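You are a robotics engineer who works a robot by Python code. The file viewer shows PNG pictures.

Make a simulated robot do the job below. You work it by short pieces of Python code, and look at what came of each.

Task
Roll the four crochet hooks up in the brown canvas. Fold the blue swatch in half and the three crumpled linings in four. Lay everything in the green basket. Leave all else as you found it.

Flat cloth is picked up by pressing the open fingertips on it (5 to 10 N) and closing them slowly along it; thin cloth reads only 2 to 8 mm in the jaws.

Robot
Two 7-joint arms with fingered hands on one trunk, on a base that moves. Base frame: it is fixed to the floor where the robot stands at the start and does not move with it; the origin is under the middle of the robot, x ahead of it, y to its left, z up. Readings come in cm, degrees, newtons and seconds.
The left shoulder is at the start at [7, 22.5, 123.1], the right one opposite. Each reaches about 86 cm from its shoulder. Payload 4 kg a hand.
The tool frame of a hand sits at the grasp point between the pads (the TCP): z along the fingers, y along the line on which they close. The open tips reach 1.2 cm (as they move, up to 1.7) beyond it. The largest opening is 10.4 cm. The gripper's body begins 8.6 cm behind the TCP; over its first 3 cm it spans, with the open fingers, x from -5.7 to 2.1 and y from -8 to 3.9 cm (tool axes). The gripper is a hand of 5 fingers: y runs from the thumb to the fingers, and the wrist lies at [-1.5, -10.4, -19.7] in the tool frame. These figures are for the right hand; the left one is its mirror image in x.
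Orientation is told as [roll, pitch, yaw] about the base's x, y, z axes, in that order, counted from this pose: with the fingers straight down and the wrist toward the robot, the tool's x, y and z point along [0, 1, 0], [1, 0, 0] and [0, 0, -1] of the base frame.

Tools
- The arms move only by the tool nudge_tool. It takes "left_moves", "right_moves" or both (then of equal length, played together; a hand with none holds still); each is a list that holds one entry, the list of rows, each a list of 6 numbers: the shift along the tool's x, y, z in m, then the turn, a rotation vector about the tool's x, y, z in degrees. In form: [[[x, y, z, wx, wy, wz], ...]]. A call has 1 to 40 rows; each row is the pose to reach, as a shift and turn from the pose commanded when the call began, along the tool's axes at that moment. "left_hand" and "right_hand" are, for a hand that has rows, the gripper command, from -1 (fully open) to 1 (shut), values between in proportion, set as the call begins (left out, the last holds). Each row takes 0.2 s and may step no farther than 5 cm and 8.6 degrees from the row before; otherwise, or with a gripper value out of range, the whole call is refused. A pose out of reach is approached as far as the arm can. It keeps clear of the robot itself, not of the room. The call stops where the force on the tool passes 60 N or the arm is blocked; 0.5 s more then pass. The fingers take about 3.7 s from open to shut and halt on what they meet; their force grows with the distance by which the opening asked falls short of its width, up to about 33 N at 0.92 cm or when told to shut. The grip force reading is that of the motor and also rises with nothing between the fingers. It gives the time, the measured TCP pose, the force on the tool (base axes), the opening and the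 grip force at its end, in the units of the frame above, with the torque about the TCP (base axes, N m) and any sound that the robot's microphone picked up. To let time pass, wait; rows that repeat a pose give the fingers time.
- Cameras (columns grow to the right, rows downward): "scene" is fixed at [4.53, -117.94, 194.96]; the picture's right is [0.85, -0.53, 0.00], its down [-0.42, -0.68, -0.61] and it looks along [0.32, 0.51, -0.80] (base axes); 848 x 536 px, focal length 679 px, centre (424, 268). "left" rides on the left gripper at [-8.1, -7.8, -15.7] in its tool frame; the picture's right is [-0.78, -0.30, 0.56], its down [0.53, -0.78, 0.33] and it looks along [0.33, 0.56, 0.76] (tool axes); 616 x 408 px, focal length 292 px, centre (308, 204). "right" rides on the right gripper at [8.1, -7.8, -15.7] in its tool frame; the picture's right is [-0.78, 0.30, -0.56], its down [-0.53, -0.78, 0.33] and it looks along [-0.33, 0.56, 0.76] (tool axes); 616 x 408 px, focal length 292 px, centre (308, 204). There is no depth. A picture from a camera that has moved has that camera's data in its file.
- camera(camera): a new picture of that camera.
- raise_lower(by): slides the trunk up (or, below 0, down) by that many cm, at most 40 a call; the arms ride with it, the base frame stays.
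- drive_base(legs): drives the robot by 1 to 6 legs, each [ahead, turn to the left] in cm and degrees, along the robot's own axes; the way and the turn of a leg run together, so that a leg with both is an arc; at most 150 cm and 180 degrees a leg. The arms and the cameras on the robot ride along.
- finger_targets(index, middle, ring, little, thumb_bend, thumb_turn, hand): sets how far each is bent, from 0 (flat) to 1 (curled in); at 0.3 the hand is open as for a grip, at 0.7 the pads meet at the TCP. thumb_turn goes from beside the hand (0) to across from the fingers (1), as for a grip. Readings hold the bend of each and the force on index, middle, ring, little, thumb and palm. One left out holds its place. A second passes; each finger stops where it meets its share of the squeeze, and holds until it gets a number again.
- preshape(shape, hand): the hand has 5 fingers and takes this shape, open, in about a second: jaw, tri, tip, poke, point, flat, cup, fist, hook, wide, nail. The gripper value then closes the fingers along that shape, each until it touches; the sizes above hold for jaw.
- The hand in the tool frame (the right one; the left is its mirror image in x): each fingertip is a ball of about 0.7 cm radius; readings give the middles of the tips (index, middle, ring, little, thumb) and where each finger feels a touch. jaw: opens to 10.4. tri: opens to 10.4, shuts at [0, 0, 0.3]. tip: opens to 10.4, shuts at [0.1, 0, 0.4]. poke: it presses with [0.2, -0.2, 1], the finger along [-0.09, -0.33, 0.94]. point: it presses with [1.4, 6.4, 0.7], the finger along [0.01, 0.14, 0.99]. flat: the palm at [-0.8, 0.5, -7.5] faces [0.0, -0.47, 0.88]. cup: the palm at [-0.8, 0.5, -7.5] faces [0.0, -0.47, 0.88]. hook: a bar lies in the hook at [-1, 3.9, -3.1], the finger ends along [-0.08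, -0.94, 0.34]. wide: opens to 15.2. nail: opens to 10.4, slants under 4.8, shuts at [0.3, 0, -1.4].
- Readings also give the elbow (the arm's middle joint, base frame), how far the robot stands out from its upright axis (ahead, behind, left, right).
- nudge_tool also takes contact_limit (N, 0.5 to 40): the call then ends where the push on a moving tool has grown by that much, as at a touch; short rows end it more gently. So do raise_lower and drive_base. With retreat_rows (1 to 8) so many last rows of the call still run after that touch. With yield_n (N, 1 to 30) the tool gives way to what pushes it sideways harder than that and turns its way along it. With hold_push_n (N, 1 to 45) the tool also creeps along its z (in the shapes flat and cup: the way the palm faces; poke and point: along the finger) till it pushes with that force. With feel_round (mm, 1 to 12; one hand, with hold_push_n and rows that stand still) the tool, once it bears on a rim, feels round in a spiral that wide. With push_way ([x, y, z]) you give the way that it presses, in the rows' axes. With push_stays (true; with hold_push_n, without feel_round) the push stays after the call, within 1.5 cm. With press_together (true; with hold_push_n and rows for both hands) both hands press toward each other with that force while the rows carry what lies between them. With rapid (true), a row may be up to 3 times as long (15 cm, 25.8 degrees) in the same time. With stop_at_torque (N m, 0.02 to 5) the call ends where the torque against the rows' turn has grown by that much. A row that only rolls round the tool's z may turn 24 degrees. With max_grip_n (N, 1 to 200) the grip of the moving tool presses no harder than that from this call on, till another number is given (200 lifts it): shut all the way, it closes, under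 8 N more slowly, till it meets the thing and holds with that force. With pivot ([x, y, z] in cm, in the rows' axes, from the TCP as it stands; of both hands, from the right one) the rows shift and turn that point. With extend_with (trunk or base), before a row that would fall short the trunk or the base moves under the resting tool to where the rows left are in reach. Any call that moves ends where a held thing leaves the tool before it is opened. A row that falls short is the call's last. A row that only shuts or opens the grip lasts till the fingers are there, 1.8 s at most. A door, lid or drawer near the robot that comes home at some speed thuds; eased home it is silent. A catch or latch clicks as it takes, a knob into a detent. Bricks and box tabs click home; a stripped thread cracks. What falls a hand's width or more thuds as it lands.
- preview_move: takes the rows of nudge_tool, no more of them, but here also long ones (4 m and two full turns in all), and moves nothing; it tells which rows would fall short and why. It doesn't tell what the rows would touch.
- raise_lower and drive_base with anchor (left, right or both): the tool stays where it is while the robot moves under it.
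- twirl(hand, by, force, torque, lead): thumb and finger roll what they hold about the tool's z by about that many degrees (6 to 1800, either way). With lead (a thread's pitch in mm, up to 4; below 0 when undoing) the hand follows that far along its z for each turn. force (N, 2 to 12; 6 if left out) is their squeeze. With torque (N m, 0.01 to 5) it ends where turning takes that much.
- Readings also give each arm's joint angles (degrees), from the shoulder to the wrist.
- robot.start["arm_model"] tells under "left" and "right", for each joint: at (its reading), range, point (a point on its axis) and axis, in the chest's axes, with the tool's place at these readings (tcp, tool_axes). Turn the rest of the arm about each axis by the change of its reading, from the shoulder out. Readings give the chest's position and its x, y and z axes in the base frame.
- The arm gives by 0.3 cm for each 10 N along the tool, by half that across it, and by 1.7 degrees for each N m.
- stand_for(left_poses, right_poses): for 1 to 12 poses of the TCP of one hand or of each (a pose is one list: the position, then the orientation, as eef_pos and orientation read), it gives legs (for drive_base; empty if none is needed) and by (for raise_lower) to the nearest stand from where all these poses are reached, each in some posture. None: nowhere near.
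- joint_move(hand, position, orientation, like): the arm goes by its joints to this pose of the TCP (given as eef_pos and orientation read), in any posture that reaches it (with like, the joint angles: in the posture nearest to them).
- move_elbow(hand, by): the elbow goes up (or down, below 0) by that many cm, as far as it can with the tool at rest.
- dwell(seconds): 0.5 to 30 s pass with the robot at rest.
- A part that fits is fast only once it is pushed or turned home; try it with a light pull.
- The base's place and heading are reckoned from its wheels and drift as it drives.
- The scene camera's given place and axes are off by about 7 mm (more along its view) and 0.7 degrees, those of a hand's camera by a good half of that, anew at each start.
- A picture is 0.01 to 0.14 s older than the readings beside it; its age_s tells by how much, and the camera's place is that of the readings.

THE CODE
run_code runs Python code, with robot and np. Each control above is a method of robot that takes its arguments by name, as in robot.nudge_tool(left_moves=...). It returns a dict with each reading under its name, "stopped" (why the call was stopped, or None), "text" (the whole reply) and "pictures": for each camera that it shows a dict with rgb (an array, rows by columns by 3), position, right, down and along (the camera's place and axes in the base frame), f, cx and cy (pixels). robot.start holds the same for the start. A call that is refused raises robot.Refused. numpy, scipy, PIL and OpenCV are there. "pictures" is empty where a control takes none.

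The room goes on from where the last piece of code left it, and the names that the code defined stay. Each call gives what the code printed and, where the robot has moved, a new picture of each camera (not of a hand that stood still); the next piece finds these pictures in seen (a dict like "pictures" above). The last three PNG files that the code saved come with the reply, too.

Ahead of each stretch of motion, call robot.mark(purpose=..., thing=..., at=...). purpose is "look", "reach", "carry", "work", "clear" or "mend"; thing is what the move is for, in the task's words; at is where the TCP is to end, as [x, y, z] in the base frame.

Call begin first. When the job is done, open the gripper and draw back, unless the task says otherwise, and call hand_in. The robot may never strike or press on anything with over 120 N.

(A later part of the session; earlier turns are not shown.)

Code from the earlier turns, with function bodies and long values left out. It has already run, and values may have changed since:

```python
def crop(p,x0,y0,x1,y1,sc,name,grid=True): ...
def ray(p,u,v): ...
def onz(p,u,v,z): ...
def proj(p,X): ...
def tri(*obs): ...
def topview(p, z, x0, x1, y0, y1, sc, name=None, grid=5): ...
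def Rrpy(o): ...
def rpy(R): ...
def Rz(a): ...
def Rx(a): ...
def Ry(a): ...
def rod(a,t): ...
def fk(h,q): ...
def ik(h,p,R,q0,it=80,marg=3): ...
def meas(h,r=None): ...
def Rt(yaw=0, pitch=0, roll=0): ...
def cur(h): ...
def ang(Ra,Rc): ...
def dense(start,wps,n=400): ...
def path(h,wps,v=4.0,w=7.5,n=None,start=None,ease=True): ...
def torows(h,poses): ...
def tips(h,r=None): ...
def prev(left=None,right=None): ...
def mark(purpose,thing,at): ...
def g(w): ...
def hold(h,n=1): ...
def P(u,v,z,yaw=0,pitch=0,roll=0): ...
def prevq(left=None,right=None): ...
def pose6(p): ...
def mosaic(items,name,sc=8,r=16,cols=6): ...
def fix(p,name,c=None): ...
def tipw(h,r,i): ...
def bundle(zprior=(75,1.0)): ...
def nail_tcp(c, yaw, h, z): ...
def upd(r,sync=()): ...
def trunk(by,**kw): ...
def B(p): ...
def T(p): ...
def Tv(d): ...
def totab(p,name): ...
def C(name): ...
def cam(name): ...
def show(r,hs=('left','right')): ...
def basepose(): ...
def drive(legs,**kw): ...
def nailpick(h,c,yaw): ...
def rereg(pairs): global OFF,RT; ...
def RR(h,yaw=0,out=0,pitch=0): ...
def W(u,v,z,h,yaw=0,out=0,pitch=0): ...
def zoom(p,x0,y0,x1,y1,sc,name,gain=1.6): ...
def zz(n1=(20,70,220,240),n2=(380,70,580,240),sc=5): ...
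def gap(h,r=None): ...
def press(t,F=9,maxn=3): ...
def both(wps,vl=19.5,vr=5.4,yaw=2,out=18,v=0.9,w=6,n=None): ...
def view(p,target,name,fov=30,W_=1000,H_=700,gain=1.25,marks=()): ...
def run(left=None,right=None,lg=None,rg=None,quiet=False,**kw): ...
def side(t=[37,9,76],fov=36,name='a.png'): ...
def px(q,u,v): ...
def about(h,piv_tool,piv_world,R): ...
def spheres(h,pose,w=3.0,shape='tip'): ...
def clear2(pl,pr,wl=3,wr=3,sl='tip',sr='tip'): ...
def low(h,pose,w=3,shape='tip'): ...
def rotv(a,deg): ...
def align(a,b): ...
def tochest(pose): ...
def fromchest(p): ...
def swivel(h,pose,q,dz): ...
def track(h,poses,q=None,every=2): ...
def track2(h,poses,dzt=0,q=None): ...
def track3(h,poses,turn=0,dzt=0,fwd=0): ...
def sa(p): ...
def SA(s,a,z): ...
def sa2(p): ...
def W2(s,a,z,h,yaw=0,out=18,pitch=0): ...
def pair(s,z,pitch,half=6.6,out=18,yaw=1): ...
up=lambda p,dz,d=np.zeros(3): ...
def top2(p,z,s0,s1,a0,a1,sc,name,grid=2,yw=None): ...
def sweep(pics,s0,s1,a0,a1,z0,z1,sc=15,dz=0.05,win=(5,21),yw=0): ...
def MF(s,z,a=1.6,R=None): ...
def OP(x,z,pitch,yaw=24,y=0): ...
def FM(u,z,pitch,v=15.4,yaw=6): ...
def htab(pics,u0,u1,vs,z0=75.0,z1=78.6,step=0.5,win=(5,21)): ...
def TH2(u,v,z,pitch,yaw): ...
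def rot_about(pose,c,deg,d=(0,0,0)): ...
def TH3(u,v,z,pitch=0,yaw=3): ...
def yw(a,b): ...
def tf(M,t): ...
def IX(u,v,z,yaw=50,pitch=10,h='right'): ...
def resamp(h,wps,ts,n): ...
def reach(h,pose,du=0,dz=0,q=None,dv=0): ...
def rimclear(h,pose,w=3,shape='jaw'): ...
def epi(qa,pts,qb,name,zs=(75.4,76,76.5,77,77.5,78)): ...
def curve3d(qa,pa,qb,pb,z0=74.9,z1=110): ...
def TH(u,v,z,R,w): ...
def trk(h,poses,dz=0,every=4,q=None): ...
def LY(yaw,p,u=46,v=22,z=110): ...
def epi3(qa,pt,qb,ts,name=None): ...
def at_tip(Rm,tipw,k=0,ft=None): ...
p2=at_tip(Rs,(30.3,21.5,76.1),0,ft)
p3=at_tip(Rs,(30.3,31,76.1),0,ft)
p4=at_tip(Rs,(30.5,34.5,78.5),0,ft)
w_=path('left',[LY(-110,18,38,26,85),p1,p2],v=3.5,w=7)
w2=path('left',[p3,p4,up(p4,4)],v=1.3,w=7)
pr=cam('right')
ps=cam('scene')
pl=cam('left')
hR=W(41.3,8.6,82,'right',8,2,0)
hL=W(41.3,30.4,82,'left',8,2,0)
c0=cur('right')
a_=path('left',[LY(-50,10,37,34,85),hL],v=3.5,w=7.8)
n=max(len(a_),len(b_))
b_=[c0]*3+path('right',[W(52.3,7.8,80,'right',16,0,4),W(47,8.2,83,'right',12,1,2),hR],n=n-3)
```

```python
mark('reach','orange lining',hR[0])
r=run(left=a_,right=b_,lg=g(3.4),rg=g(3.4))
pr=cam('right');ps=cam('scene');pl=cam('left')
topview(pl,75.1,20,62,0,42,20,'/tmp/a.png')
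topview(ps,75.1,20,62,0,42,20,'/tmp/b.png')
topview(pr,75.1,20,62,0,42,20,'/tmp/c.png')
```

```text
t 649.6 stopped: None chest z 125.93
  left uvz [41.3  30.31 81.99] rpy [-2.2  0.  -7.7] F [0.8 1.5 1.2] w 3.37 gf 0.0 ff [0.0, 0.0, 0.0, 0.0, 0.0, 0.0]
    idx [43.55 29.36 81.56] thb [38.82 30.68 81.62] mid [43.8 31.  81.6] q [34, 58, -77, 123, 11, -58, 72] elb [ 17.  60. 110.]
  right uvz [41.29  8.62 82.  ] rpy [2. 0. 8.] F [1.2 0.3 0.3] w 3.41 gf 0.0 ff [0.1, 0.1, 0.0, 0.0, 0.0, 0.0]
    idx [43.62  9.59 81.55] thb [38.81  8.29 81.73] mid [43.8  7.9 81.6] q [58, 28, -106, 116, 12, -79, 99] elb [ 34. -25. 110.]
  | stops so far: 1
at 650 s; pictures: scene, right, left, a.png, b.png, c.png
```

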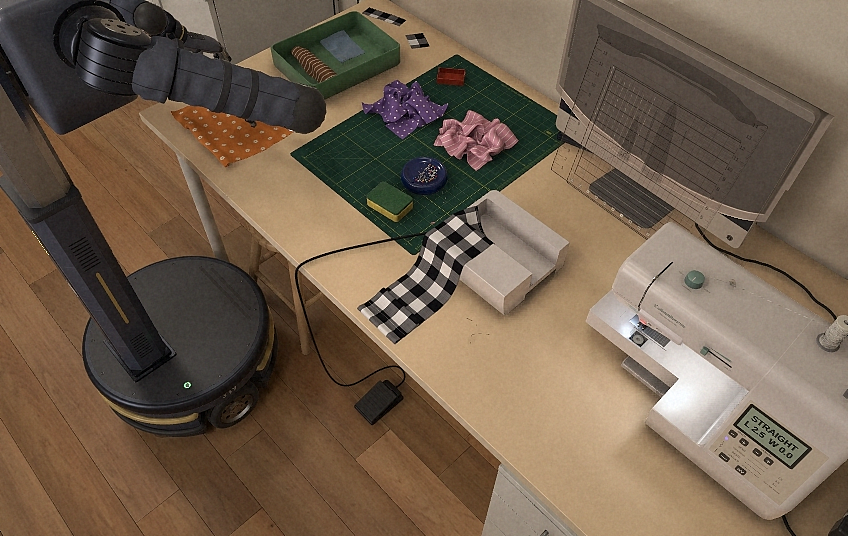

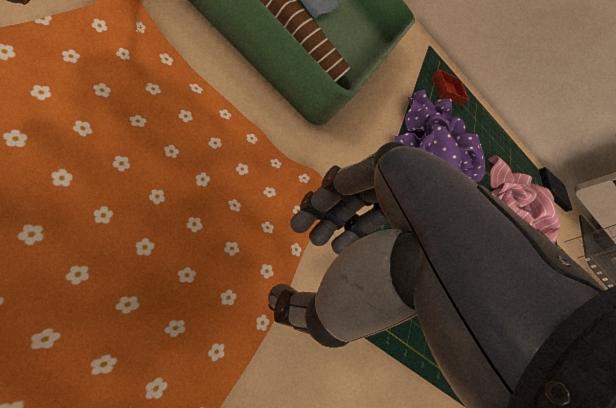

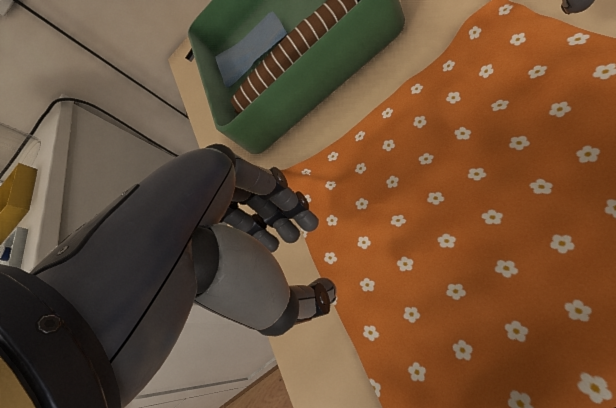

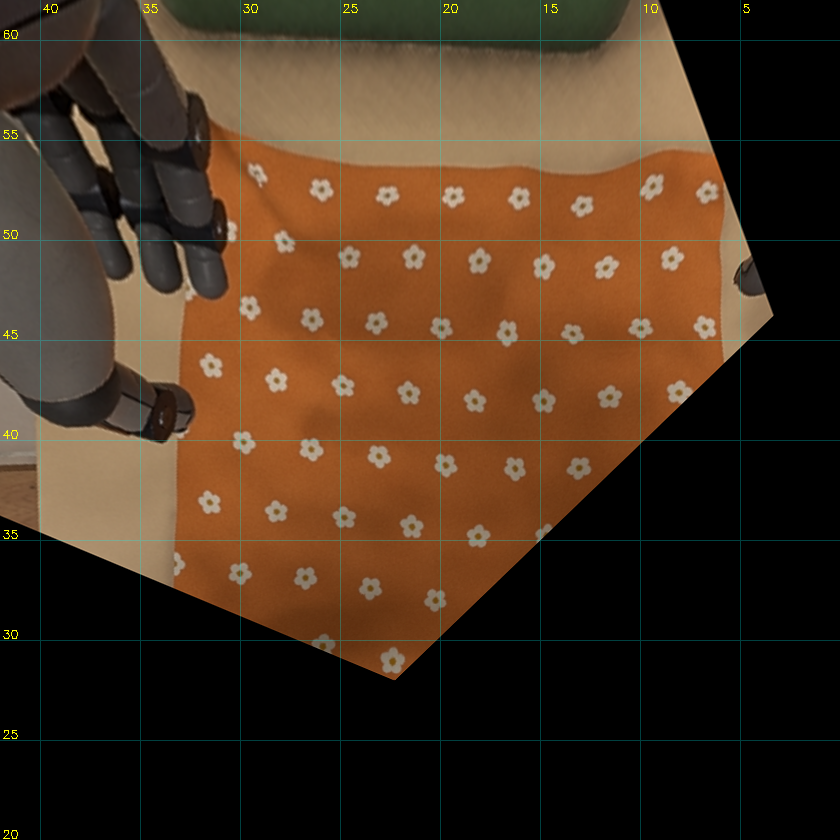

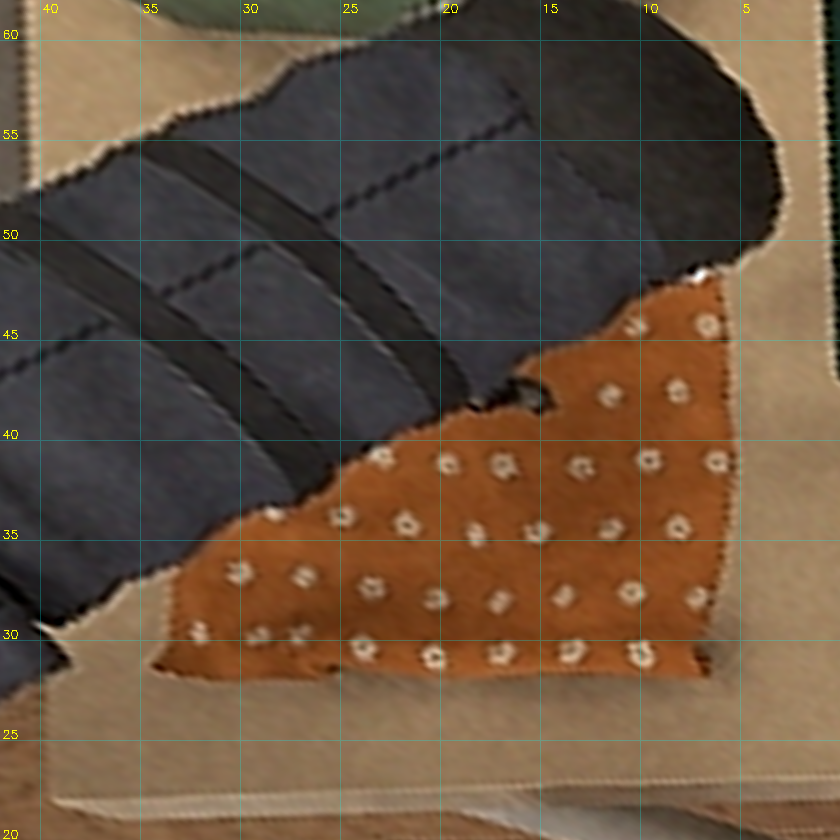

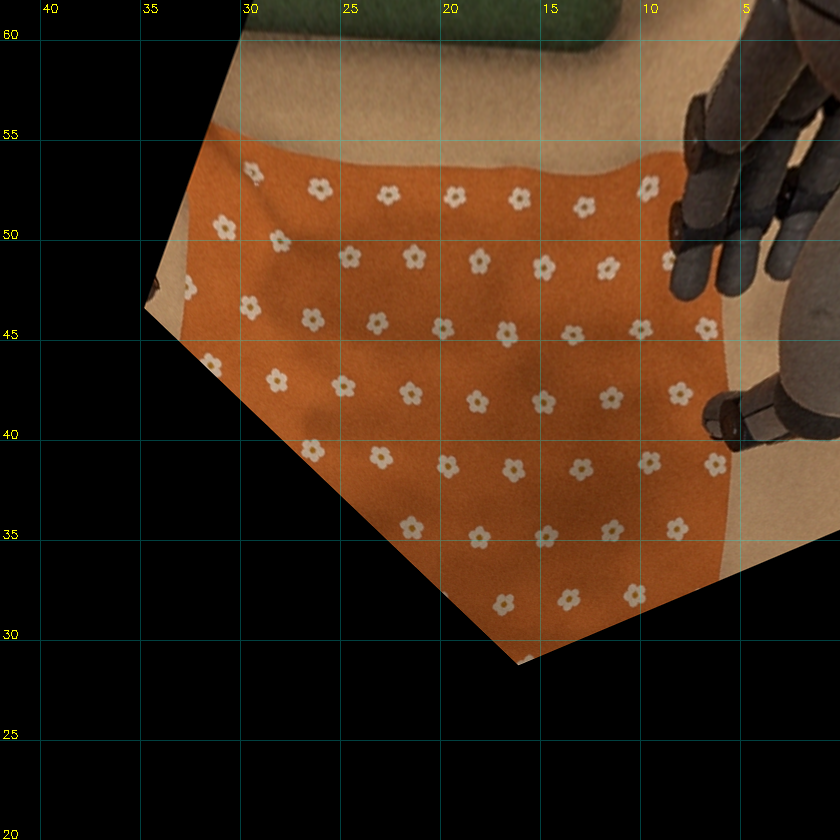

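```python
tR=W(40.75,8.6,76.4,'right',6,1,0);tL=W(41.85,30.4,76.4,'left',8,1,0)
print(clear2(tL,tR,3.4,3.4,'jaw','jaw'))
mark('reach','orange lining',tR[0])
r=run(left=path('left',[up(tL,0.2)],n=4),right=path('right',[up(tR,0.2)],n=4),quiet=True)
mark('work','orange lining',tR[0])
r=press({'left':tL,'right':tR},8)
r=run(left=hold('left',13),right=hold('right',13),lg=1,rg=1,hold_push_n=7,max_grip_n=7.9)
```

```text
(1.5, [32.0, 23.0, 93.0])
t 652.2 stopped: None chest z 125.93
  left uvz [41.86 30.28 76.23] rpy [-1.  -0.5 -7.7] F [1.6 2.  6.3] w 3.43 gf 0.0 ff [0.1, 0.0, 0.1, 0.1, 0.1, 0.0]
    idx [44.12 29.35 75.81] thb [39.39 30.66 75.84] mid [44.4 31.  75.8] q [29, 52, -78, 113, 4, -53, 74] elb [ 17.  59. 107.]
  right uvz [40.7   8.68 76.24] rpy [1.2 0.1 6.3] F [ 0.7 -1.3  6.8] w 3.48 gf 0.1 ff [0.1, 0.1, 0.1, 0.1, 0.1, 0.0]
    idx [43.07  9.57 75.78] thb [38.22  8.42 75.97] mid [43.2  7.9 75.8] q [52, 26, -108, 108, 6, -75, 102] elb [ 33. -23. 107.]
  | stops so far: 1
t 656.9 stopped: None chest z 125.93
  left uvz [41.78 30.2  76.27] rpy [-1.1 -0.3 -7.8] F [-0.7  0.2  8.3] w 0.0 gf 8.1 ff [0.1, 0.1, 0.0, 0.1, 0.8, 0.0]
    idx [41.99 29.47 75.87] thb [40.94 30.44 76.  ] mid [42.3 31.4 75.8] q [29, 52, -78, 113, 4, -53, 74] elb [ 17.  59. 107.]
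  right uvz [40.65  8.66 76.36] rpy [ 1.1 -0.1  5.9] F [0.2 0.9 6.5] w 0.0 gf 7.9 ff [0.1, 0.0, 0.1, 0.0, 0.0, 0.0]
    idx [40.74  9.35 76.  ] thb [39.7   8.54 75.89] mid [41.1  7.6 76. ] q [52, 25, -108, 108, 6, -76, 102] elb [ 33. -23. 107.]
  | left_touch: [-, -, -, -, [-0.17, -1.35, 1.3]] | stops so far: 1
at 657 s; pictures: scene, right, left
```

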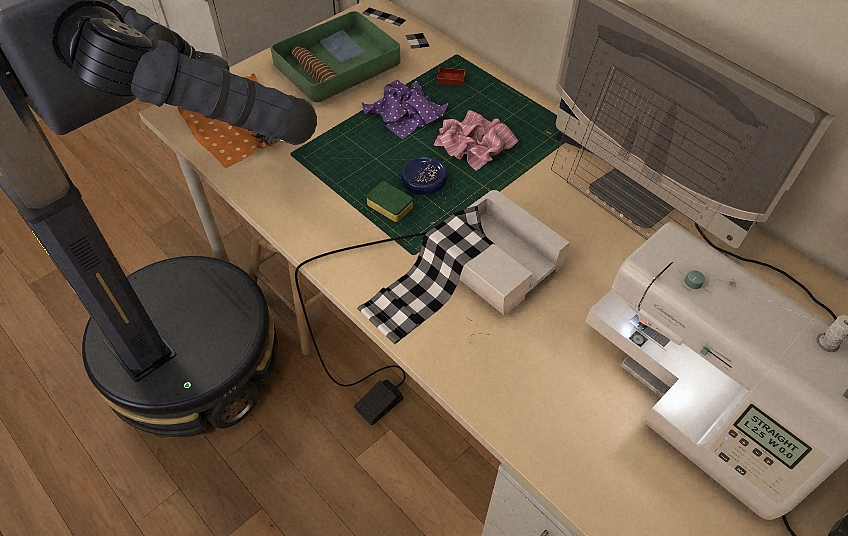

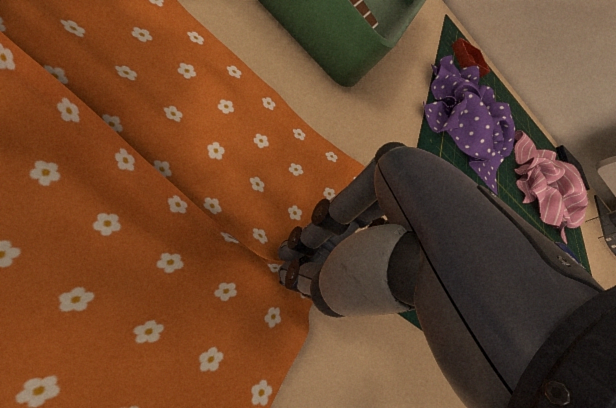

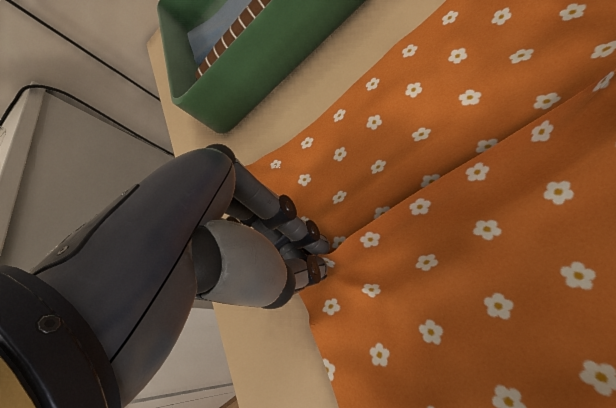

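```python
mark('work','orange lining',[36.5,8.4,90.5])
Rw=[cur('right'),W(40.2,8.6,82,'right',6,1,2),W(38.3,8.5,88,'right',7,2,5),W(36,8.5,90.3,'right',8,2,7)]
Lw=[cur('left'),W(41,30.4,82,'left',8,1,2),W(38.5,30.5,88,'left',8,2,5),W(36,30.5,90.3,'left',8,2,7)]
ts=[0,6,12,15.5]
a_=resamp('left',Lw,ts,12);b_=resamp('right',Rw,ts,12)
print(min(clear2(x,y,0,0,'jaw','jaw')[0] for x,y in zip(a_,b_)));trk('left',a_);trk('right',b_)
r=run(left=a_,right=b_,lg=1,rg=1,max_grip_n=15)
```

```text
1.4
0 [ 30  53 -78 113   6 -54  72] err 0.0 elb(chest) [ 18.  48. -18.] wr [ 32.  22. -29.]
4 [ 35  57 -77 123  14 -60  70] err 0.0 elb(chest) [ 18.  49. -16.] wr [ 32.  22. -24.]
8 [ 39  63 -74 134  25 -68  68] err 0.0 elb(chest) [ 18.  51. -13.] wr [ 30.  23. -17.]
11 [ 40  65 -73 139  28 -71  69] err 0.0 elb(chest) [ 18.  52. -12.] wr [ 28.  23. -15.]
0 [  53   26 -107  108    7  -76  102] err 0.0 elb(chest) [ 31. -35. -19.] wr [ 30.  -6. -29.]
4 [  57   28 -104  117   15  -82   99] err 0.0 elb(chest) [ 32. -36. -17.] wr [ 30.  -6. -24.]
8 [  62   30 -100  127   24  -88   98] err 0.0 elb(chest) [ 33. -37. -14.] wr [ 29.  -6. -17.]
11 [ 63  30 -98 131  28 -91  98] err 0.0 elb(chest) [ 33. -37. -14.] wr [ 28.  -7. -15.]
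t 659.7 stopped: None chest z 125.94
  left uvz [35.94 30.4  90.18] rpy [-2.8  7.  -7.7] F [ 1.1 -0.6 -0.8] w 0.0 gf 14.8 ff [0.0, 0.0, 0.0, 0.0, 0.0, 0.0]
    idx [35.94 29.37 89.81] thb [35.3  30.56 89.98] mid [36.4 31.4 89.7] q [39, 64, -73, 139, 27, -72, 70] elb [ 17.  63. 114.]
  right uvz [35.97  8.54 90.19] rpy [2.9 7.  8.2] F [-0.4  0.9  0.3] w 0.0 gf 15.3 ff [0.0, 0.1, 0.1, 0.1, 0.1, 0.1]
    idx [36.05  8.85 89.78] thb [35.24  8.17 89.93] mid [36.3  7.5 89.8] q [62, 30, -98, 132, 27, -92, 98] elb [ 35. -25. 112.]
  | stops so far: 1
at 660 s; pictures: scene, right, left
```

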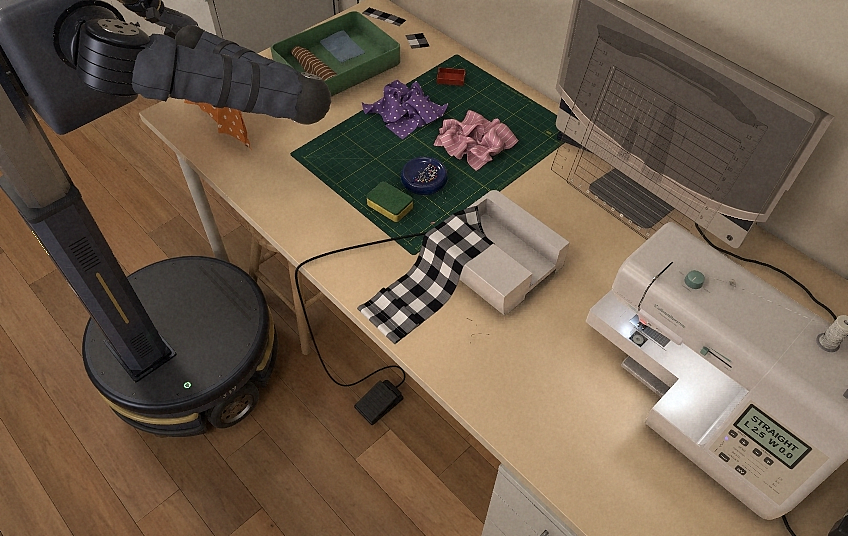

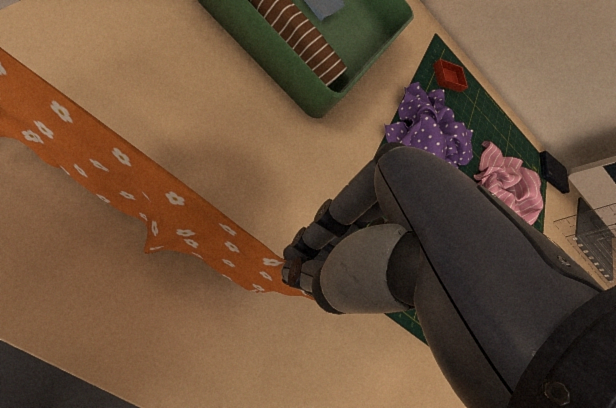

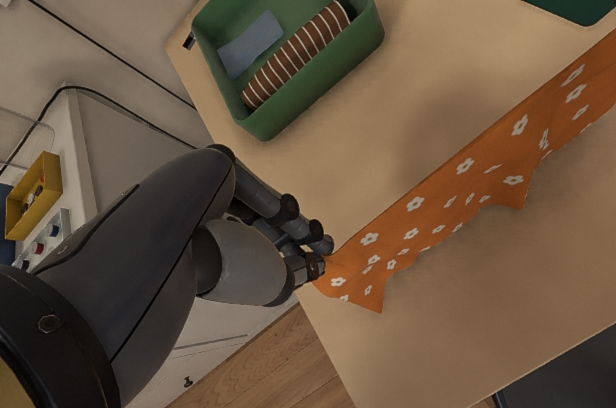

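```python
pr=cam('right');ps=cam('scene');pl=cam('left')
qs=view(ps,(36,16,82),'/tmp/a.png',fov=11)
ql=view(pl,(36,21,83),'/tmp/b.png',fov=70)
qr=view(pr,(36,18,83),'/tmp/c.png',fov=70)
```

```text
at 661 s; pictures: a.png, b.png, c.png
```

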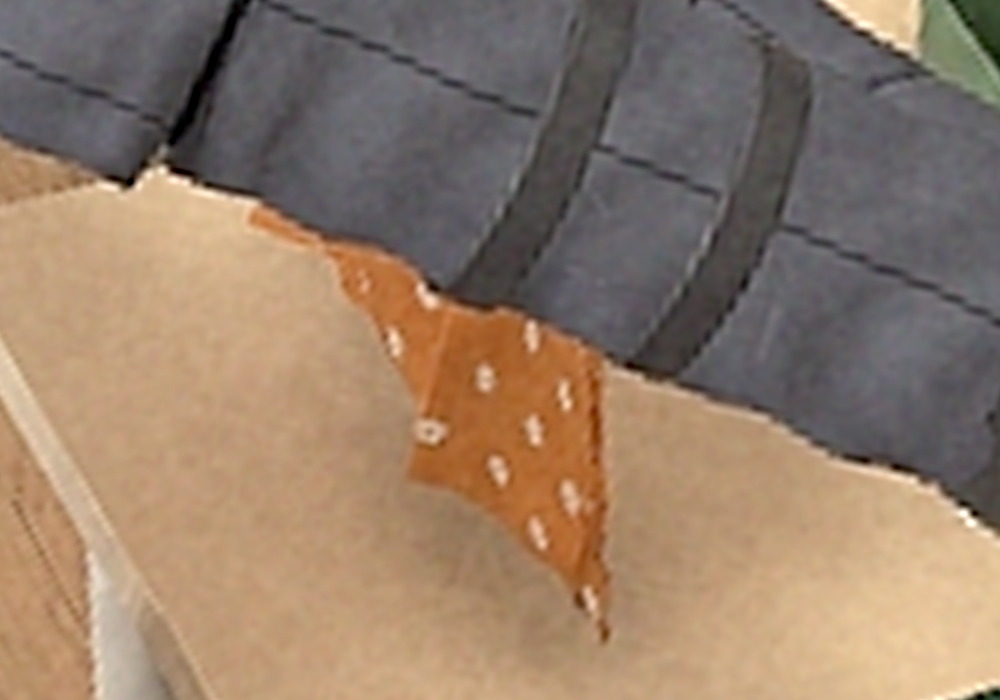

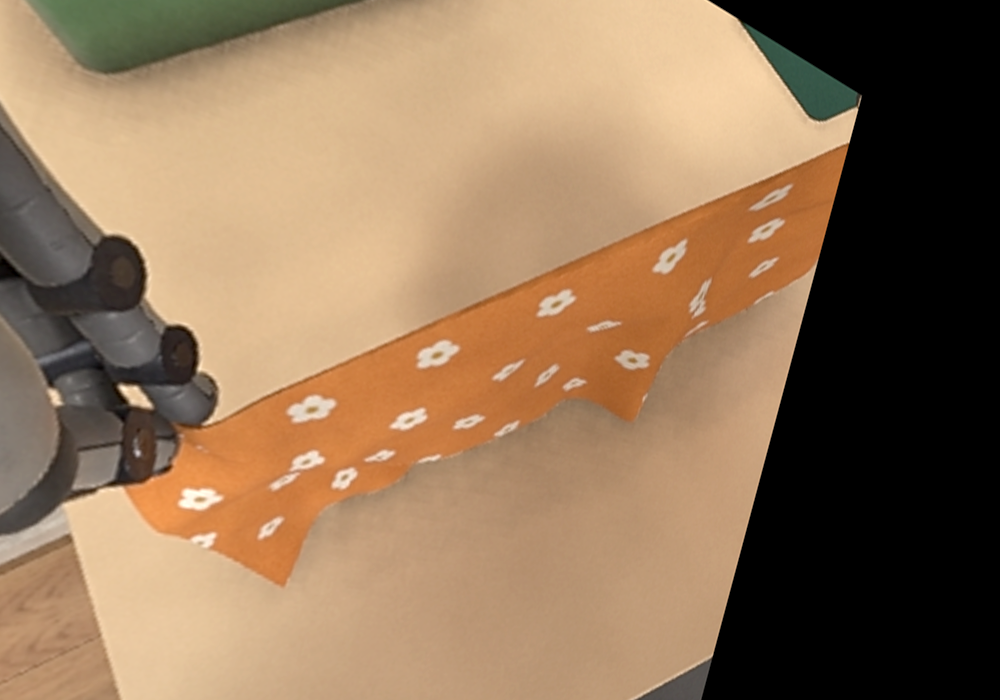

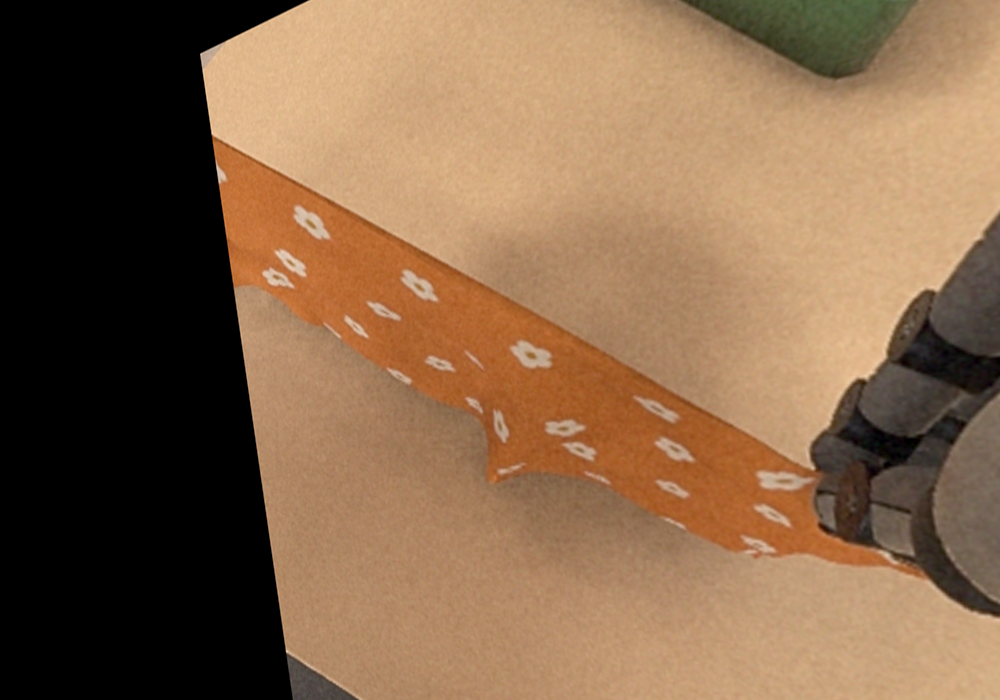

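```python
mark('work','orange lining',[51,8.4,77])
Rw=[cur('right'),W(37.5,8.5,87.3,'right',8,2,7),W(43,8.4,82.8,'right',8,2,7),W(48,8.4,78.7,'right',8,1,6),W(51,8.4,77.0,'right',8,1,5)]
Lw=[cur('left'),W(37.5,30.5,87.3,'left',8,2,7),W(43,30.5,82.8,'left',8,2,7),W(48,30.5,78.7,'left',8,1,6),W(51,30.5,77.0,'left',8,1,5)]
ts=[0,3.5,10.5,17,20.5]
a_=resamp('left',Lw,ts,15);b_=resamp('right',Rw,ts,15)
print(min(clear2(x,y,0,0,'jaw','jaw')[0] for x,y in zip(a_,b_)),rimclear('left',Lw[-1],3.4))
r=run(left=a_,right=b_)
pr=cam('right');ps=cam('scene');pl=cam('left')
topview(pl,75.4,30,62,0,42,20,'/tmp/a.png')
topview(ps,75.4,30,62,0,42,20,'/tmp/b.png')
topview(pr,75.4,30,62,0,42,20,'/tmp/c.png')
```

```text
2.0 3.1
t 664.2 stopped: None chest z 125.87
  left uvz [50.95 30.36 76.91] rpy [-1.7  5.1 -7.7] F [-0.1 -0.8  1.2] w 0.0 gf 14.8 ff [0.1, 0.1, 0.0, 0.0, 0.1, 0.0]
    idx [50.96 29.34 76.53] thb [50.31 30.53 76.69] mid [51.5 31.5 76.4] q [41, 45, -76, 97, 27, -51, 58] elb [ 23.  56. 108.]
  right uvz [50.99  8.48 76.82] rpy [1.9 5.2 8.1] F [-0.4  1.6  1.7] w 0.0 gf 14.9 ff [0.0, 0.0, 0.0, 0.1, 0.0, 0.0]
    idx [51.08  8.79 76.41] thb [50.27  8.11 76.54] mid [51.3  7.5 76.5] q [58, 24, -100, 91, 25, -60, 85] elb [ 35. -22. 109.]
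  | stops so far: 1
at 664 s; pictures: scene, right, left, a.png, b.png, c.png
```

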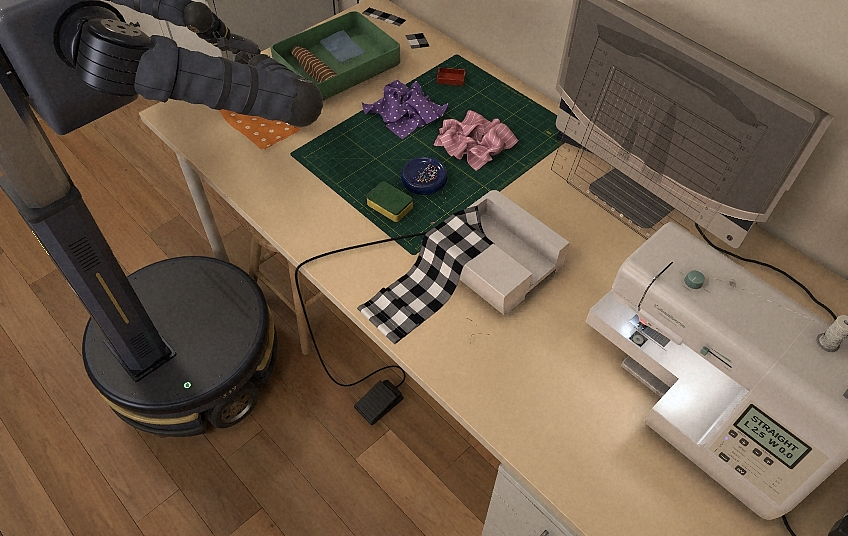

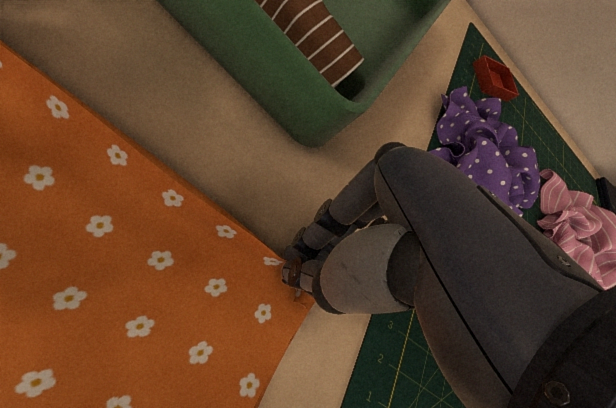

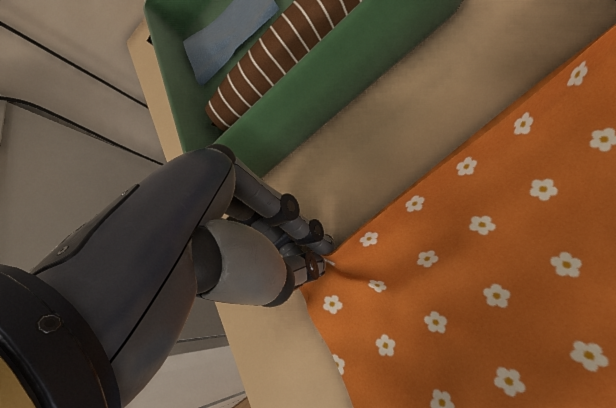

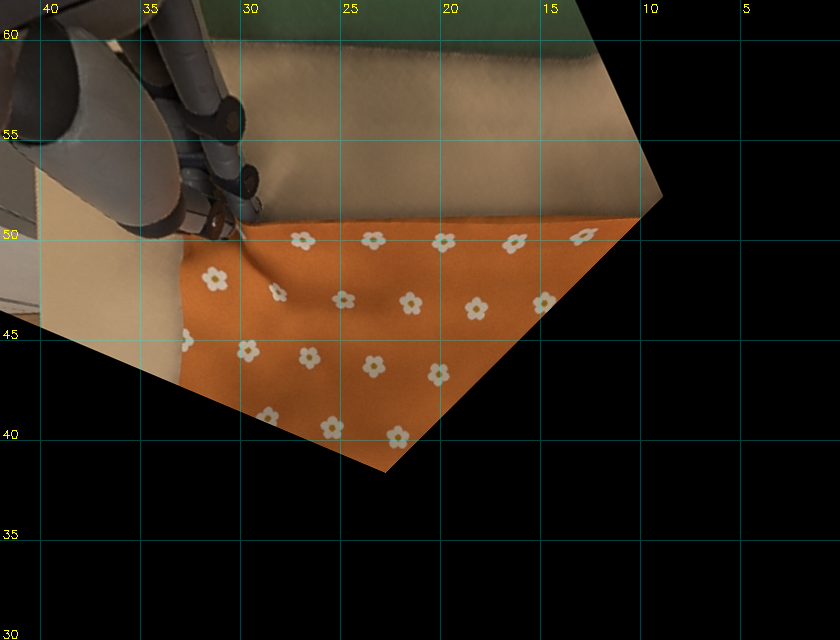

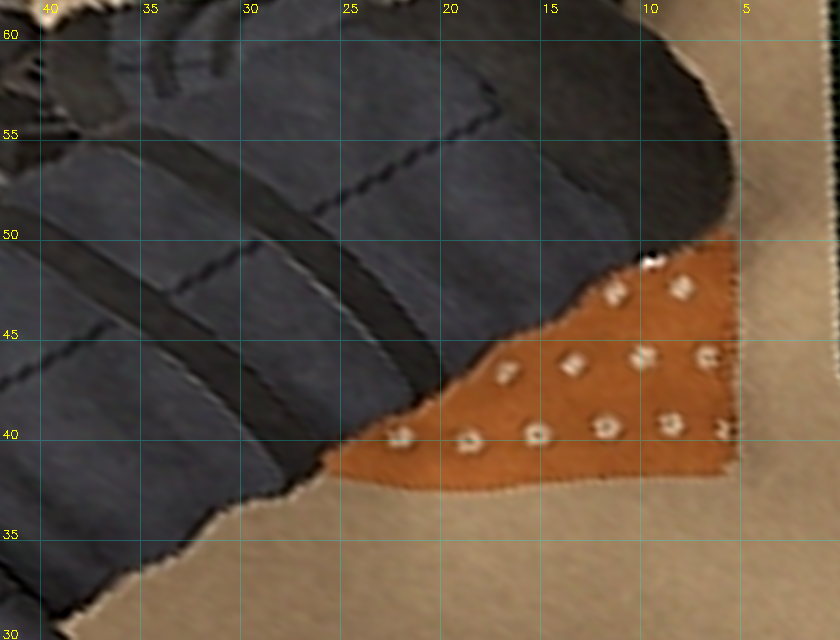

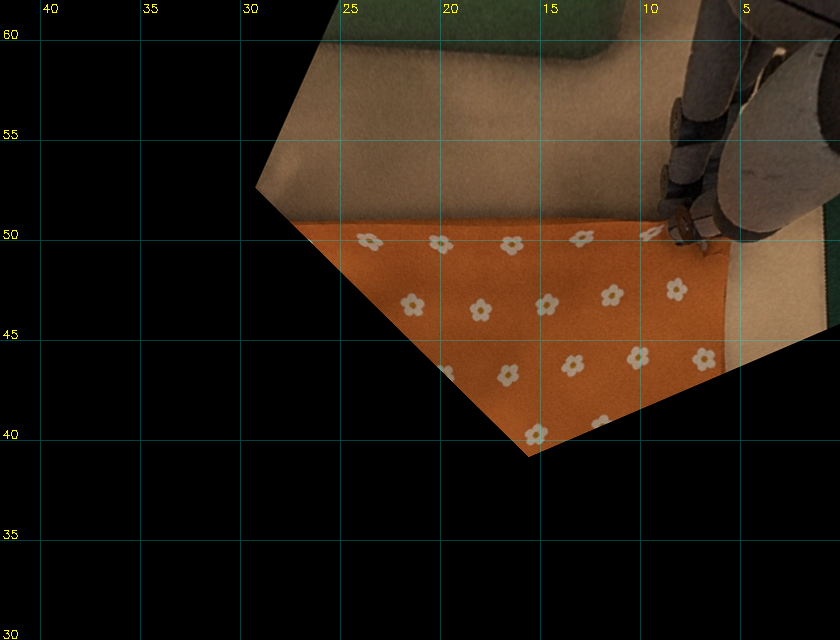

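```python
cL=cur('left');cR=cur('right')
hL=W(44.8,19.3,83,'left',90,0,0);hR=W(58,-9,90,'right',10,0,-5)
pa=path('left',[up(cL,3.5),W(48,26,84,'left',45,0,3),hL],v=3,w=7.8)
n=len(pa)
pb=path('right',[up(cR,3.5),W(53,2,86,'right',10,0,0),hR],n=n)
a_=[cL]*3+pa;b_=[cR]*3+pb
print(n,min(clear2(x,y,3.4,3.4,'jaw','jaw')[0] for x,y in zip(a_,b_)));trk('left',a_);trk('right',b_)
mark('clear','orange lining',hL[0])
r=run(left=a_,right=b_,lg=g(3.4),rg=g(3.4))
pr=cam('right');ps=cam('scene');pl=cam('left')
topview(pl,75.4,30,62,0,42,20,'/tmp/a.png')
topview(ps,75.4,30,62,0,42,20,'/tmp/b.png')
```

```text
14 1.8
0 [ 41  45 -76  97  27 -51  57] err 0.0 elb(chest) [ 24.  44. -18.] wr [ 42.  22. -28.]
4 [ 44  47 -76 101  29 -55  57] err 0.0 elb(chest) [ 24.  45. -17.] wr [ 42.  22. -26.]
8 [ 52  51 -82 106  48 -43  26] err 0.0 elb(chest) [ 25.  47. -14.] wr [ 42.  23. -22.]
12 [ 59  47 -90 103  75 -38 -16] err 0.0 elb(chest) [ 28.  45. -12.] wr [ 44.  21. -22.]
16 [ 60  40 -91  97  91 -43 -46] err 0.0 elb(chest) [ 30.  42. -13.] wr [ 46.  18. -23.]
0 [  58   24 -100   91   24  -61   85] err 0.0 elb(chest) [ 33. -34. -17.] wr [ 42.  -7. -29.]
4 [ 60  25 -99  95  26 -63  85] err 0.0 elb(chest) [ 33. -35. -16.] wr [ 42.  -7. -26.]
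8 [ 66  35 -99 106  27 -65  81] err 0.0 elb(chest) [ 33. -40. -12.] wr [ 42. -11. -21.]
12 [ 70  47 -98 109  29 -58  76] err 0.0 elb(chest) [ 30. -45.  -9.] wr [ 43. -19. -18.]
16 [ 72  53 -98 107  31 -50  70] err 0.0 elb(chest) [ 27. -48.  -7.] wr [ 45. -24. -17.]
t 668.7 stopped: None chest z 125.89
  left uvz [44.79 19.32 82.96] rpy [  0.    0.  -89.8] F [-0.3  2.3  0.1] w 3.19 gf 0.1 ff [0.1, 0.0, 0.1, 0.0, 0.1, 0.0]
    idx [44.2  16.93 82.63] thb [44.77 21.88 82.62] mid [46.  17.  82.6] q [59, 40, -90, 96, 90, -44, -46] elb [ 29.  54. 112.]
  right uvz [58.07 -9.09 90.08] rpy [-0.8 -4.8 10.2] F [-1.1 -0.1  1.2] w 3.41 gf 0.0 ff [0.0, 0.1, 0.0, 0.1, 0.0, 0.0]
    idx [60.34 -8.05 89.86] thb [55.6  -9.55 89.6 ] mid [60.7 -9.8 89.9] q [72, 53, -98, 106, 31, -50, 69] elb [ 29. -36. 119.]
  | stops so far: 1
at 669 s; pictures: scene, right, left, a.png, b.png
```

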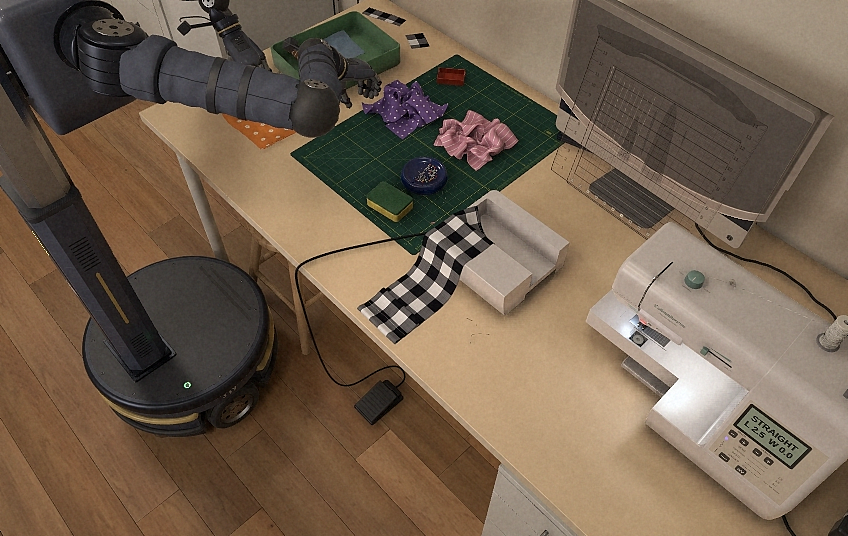

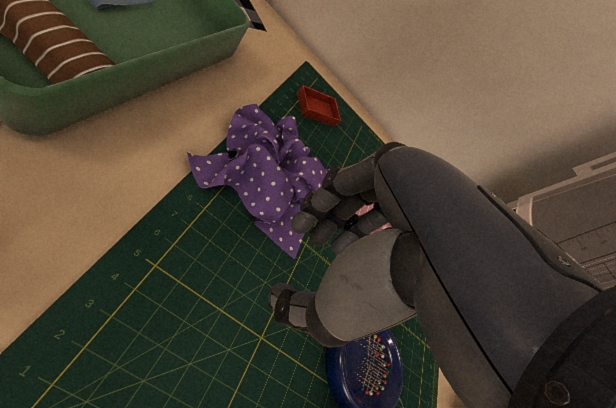

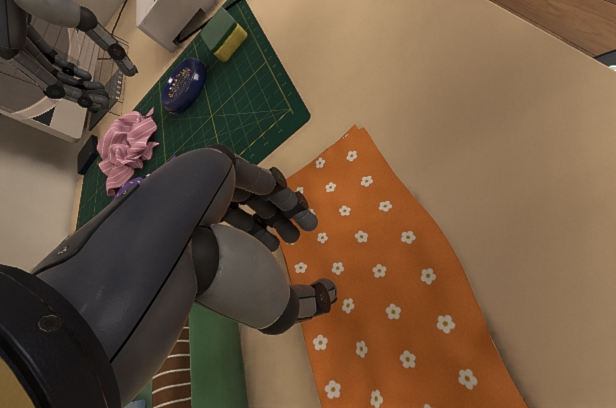

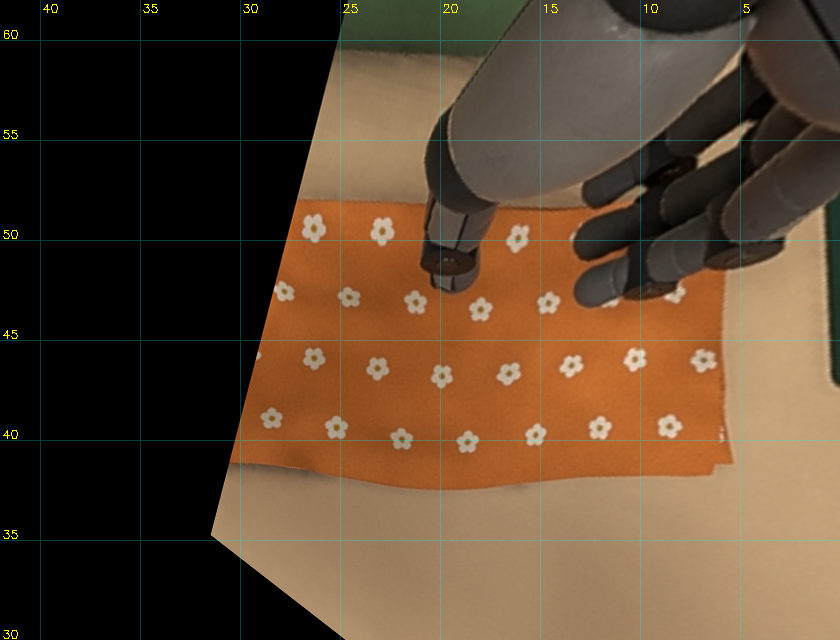

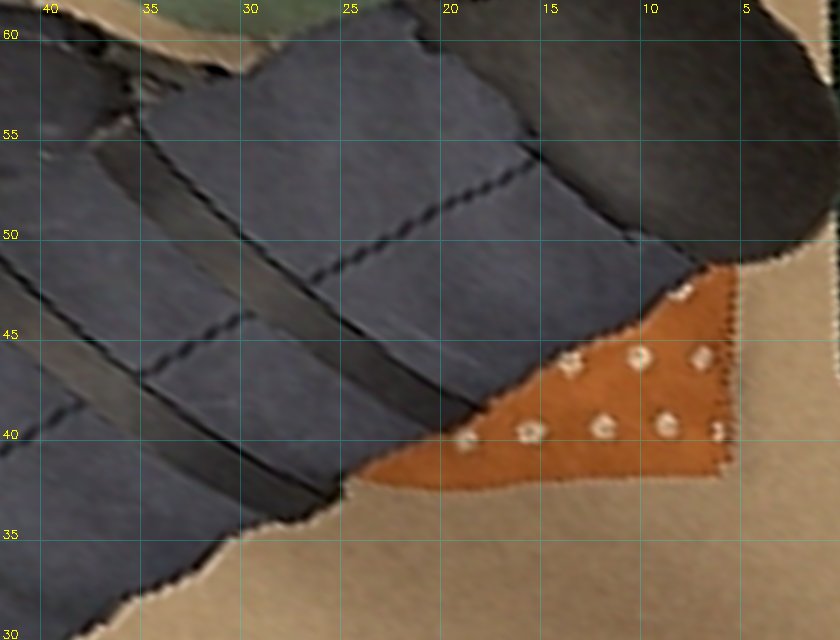

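```python
tL=W(44.5,19.25,76.5,'left',90,0,0)
mark('reach','orange lining',tL[0])
r=run(left=path('left',[up(tL,0.2)],n=4),lg=g(4.2),quiet=True)
mark('work','orange lining',tL[0])
r=press({'left':tL},9)
r=run(left=hold('left',14),lg=1,hold_push_n=8,max_grip_n=7.9)
pl=cam('left');ps=cam('scene')
view(pl,(44,19,76),'/tmp/a.png',fov=65)
view(ps,(44,15,76),'/tmp/b.png',fov=10)
```

```text
t 671.2 stopped: None chest z 125.85
  left uvz [44.59 19.24 76.3 ] rpy [  0.1  -0.1 -89.6] F [-1.5  2.7 10.1] w 4.18 gf 0.0 ff [0.0, 0.1, 0.1, 0.0, 0.1, 0.0]
    idx [44.   16.56 75.89] thb [44.6  22.19 76.04] mid [45.7 16.4 75.9] q [53, 36, -91, 87, 92, -39, -54] elb [ 29.  52. 109.]
  | stops so far: 1
t 676.3 stopped: None chest z 125.85
  left uvz [44.63 19.24 76.42] rpy [  0.2  -0.1 -89.6] F [-0.3  1.5  9.5] w 0.0 gf 8.1 ff [0.1, 0.1, 0.0, 0.0, 0.0, 0.1]
    idx [44.06 18.79 75.96] thb [44.79 20.26 76.04] mid [45.7 18.9 76. ] q [53, 36, -91, 87, 92, -39, -54] elb [ 29.  52. 109.]
  | stops so far: 1
at 676 s; pictures: scene, left, a.png, b.png
```

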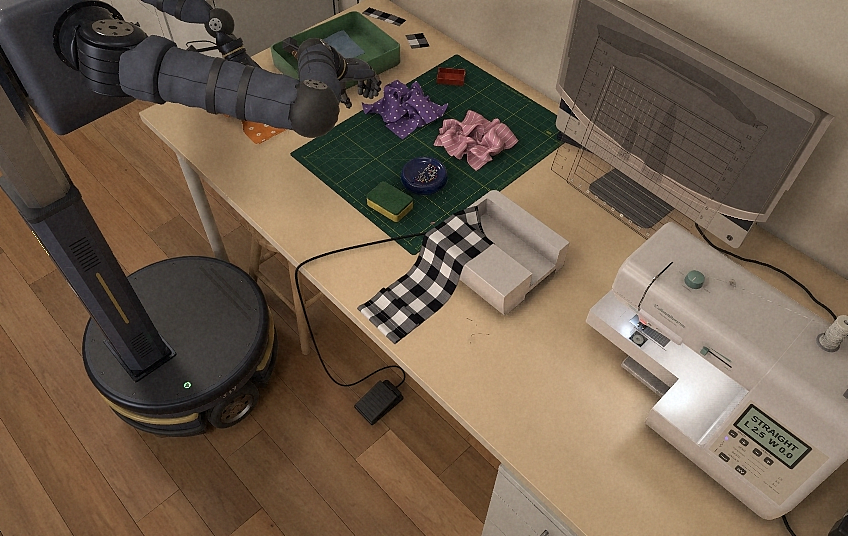

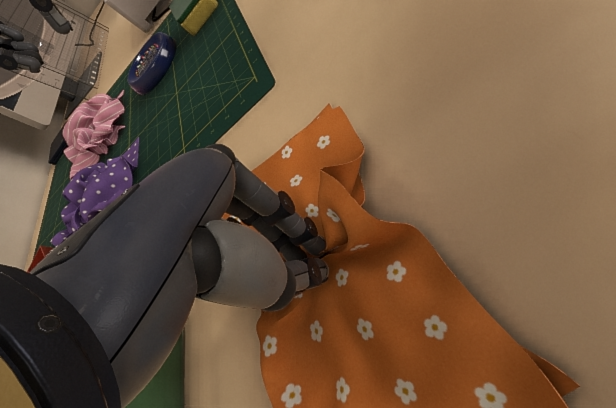

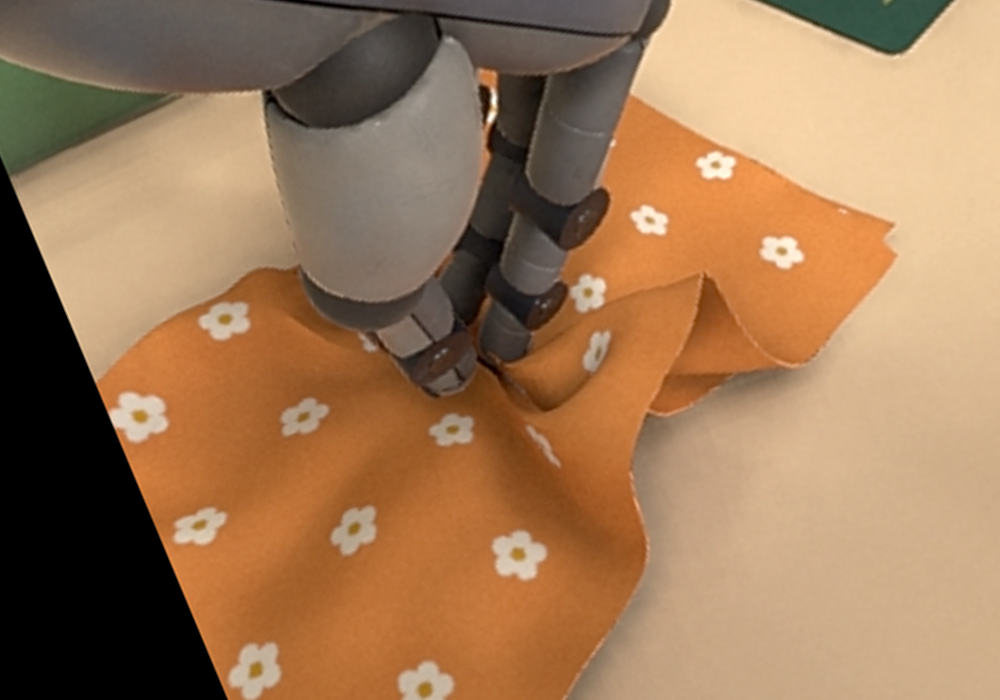

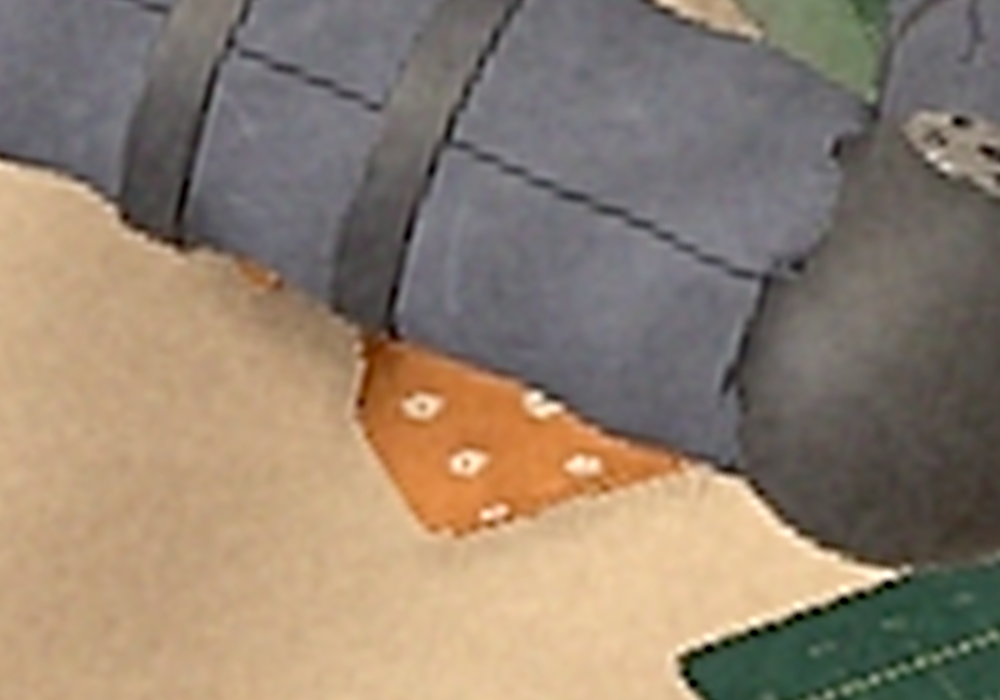

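```python
mark('work','orange lining',[44.5,19.3,84])
c0=cur('left')
r=run(left=path('left',[W(44.6,19.3,84,'left',90,0,0)],v=1.3),lg=1,max_grip_n=20)
pl=cam('left');ps=cam('scene');pr=cam('right')
view(pl,(44,19,79),'/tmp/a.png',fov=65)
view(ps,(44,15,77),'/tmp/b.png',fov=10)
```

```text
t 678.4 stopped: None chest z 125.84
  left uvz [44.57 19.36 83.97] rpy [  0.    0.  -89.6] F [ 0.6 -0.1  0.2] w 0.0 gf 19.9 ff [0.0, 0.1, 0.0, 0.0, 0.0, 0.0]
    idx [43.87 19.03 83.62] thb [44.69 20.04 83.69] mid [45.7 19.  83.6] q [59, 41, -89, 98, 90, -45, -44] elb [ 29.  54. 113.]
  | stops so far: 1
at 679 s; pictures: scene, left, a.png, b.png
```

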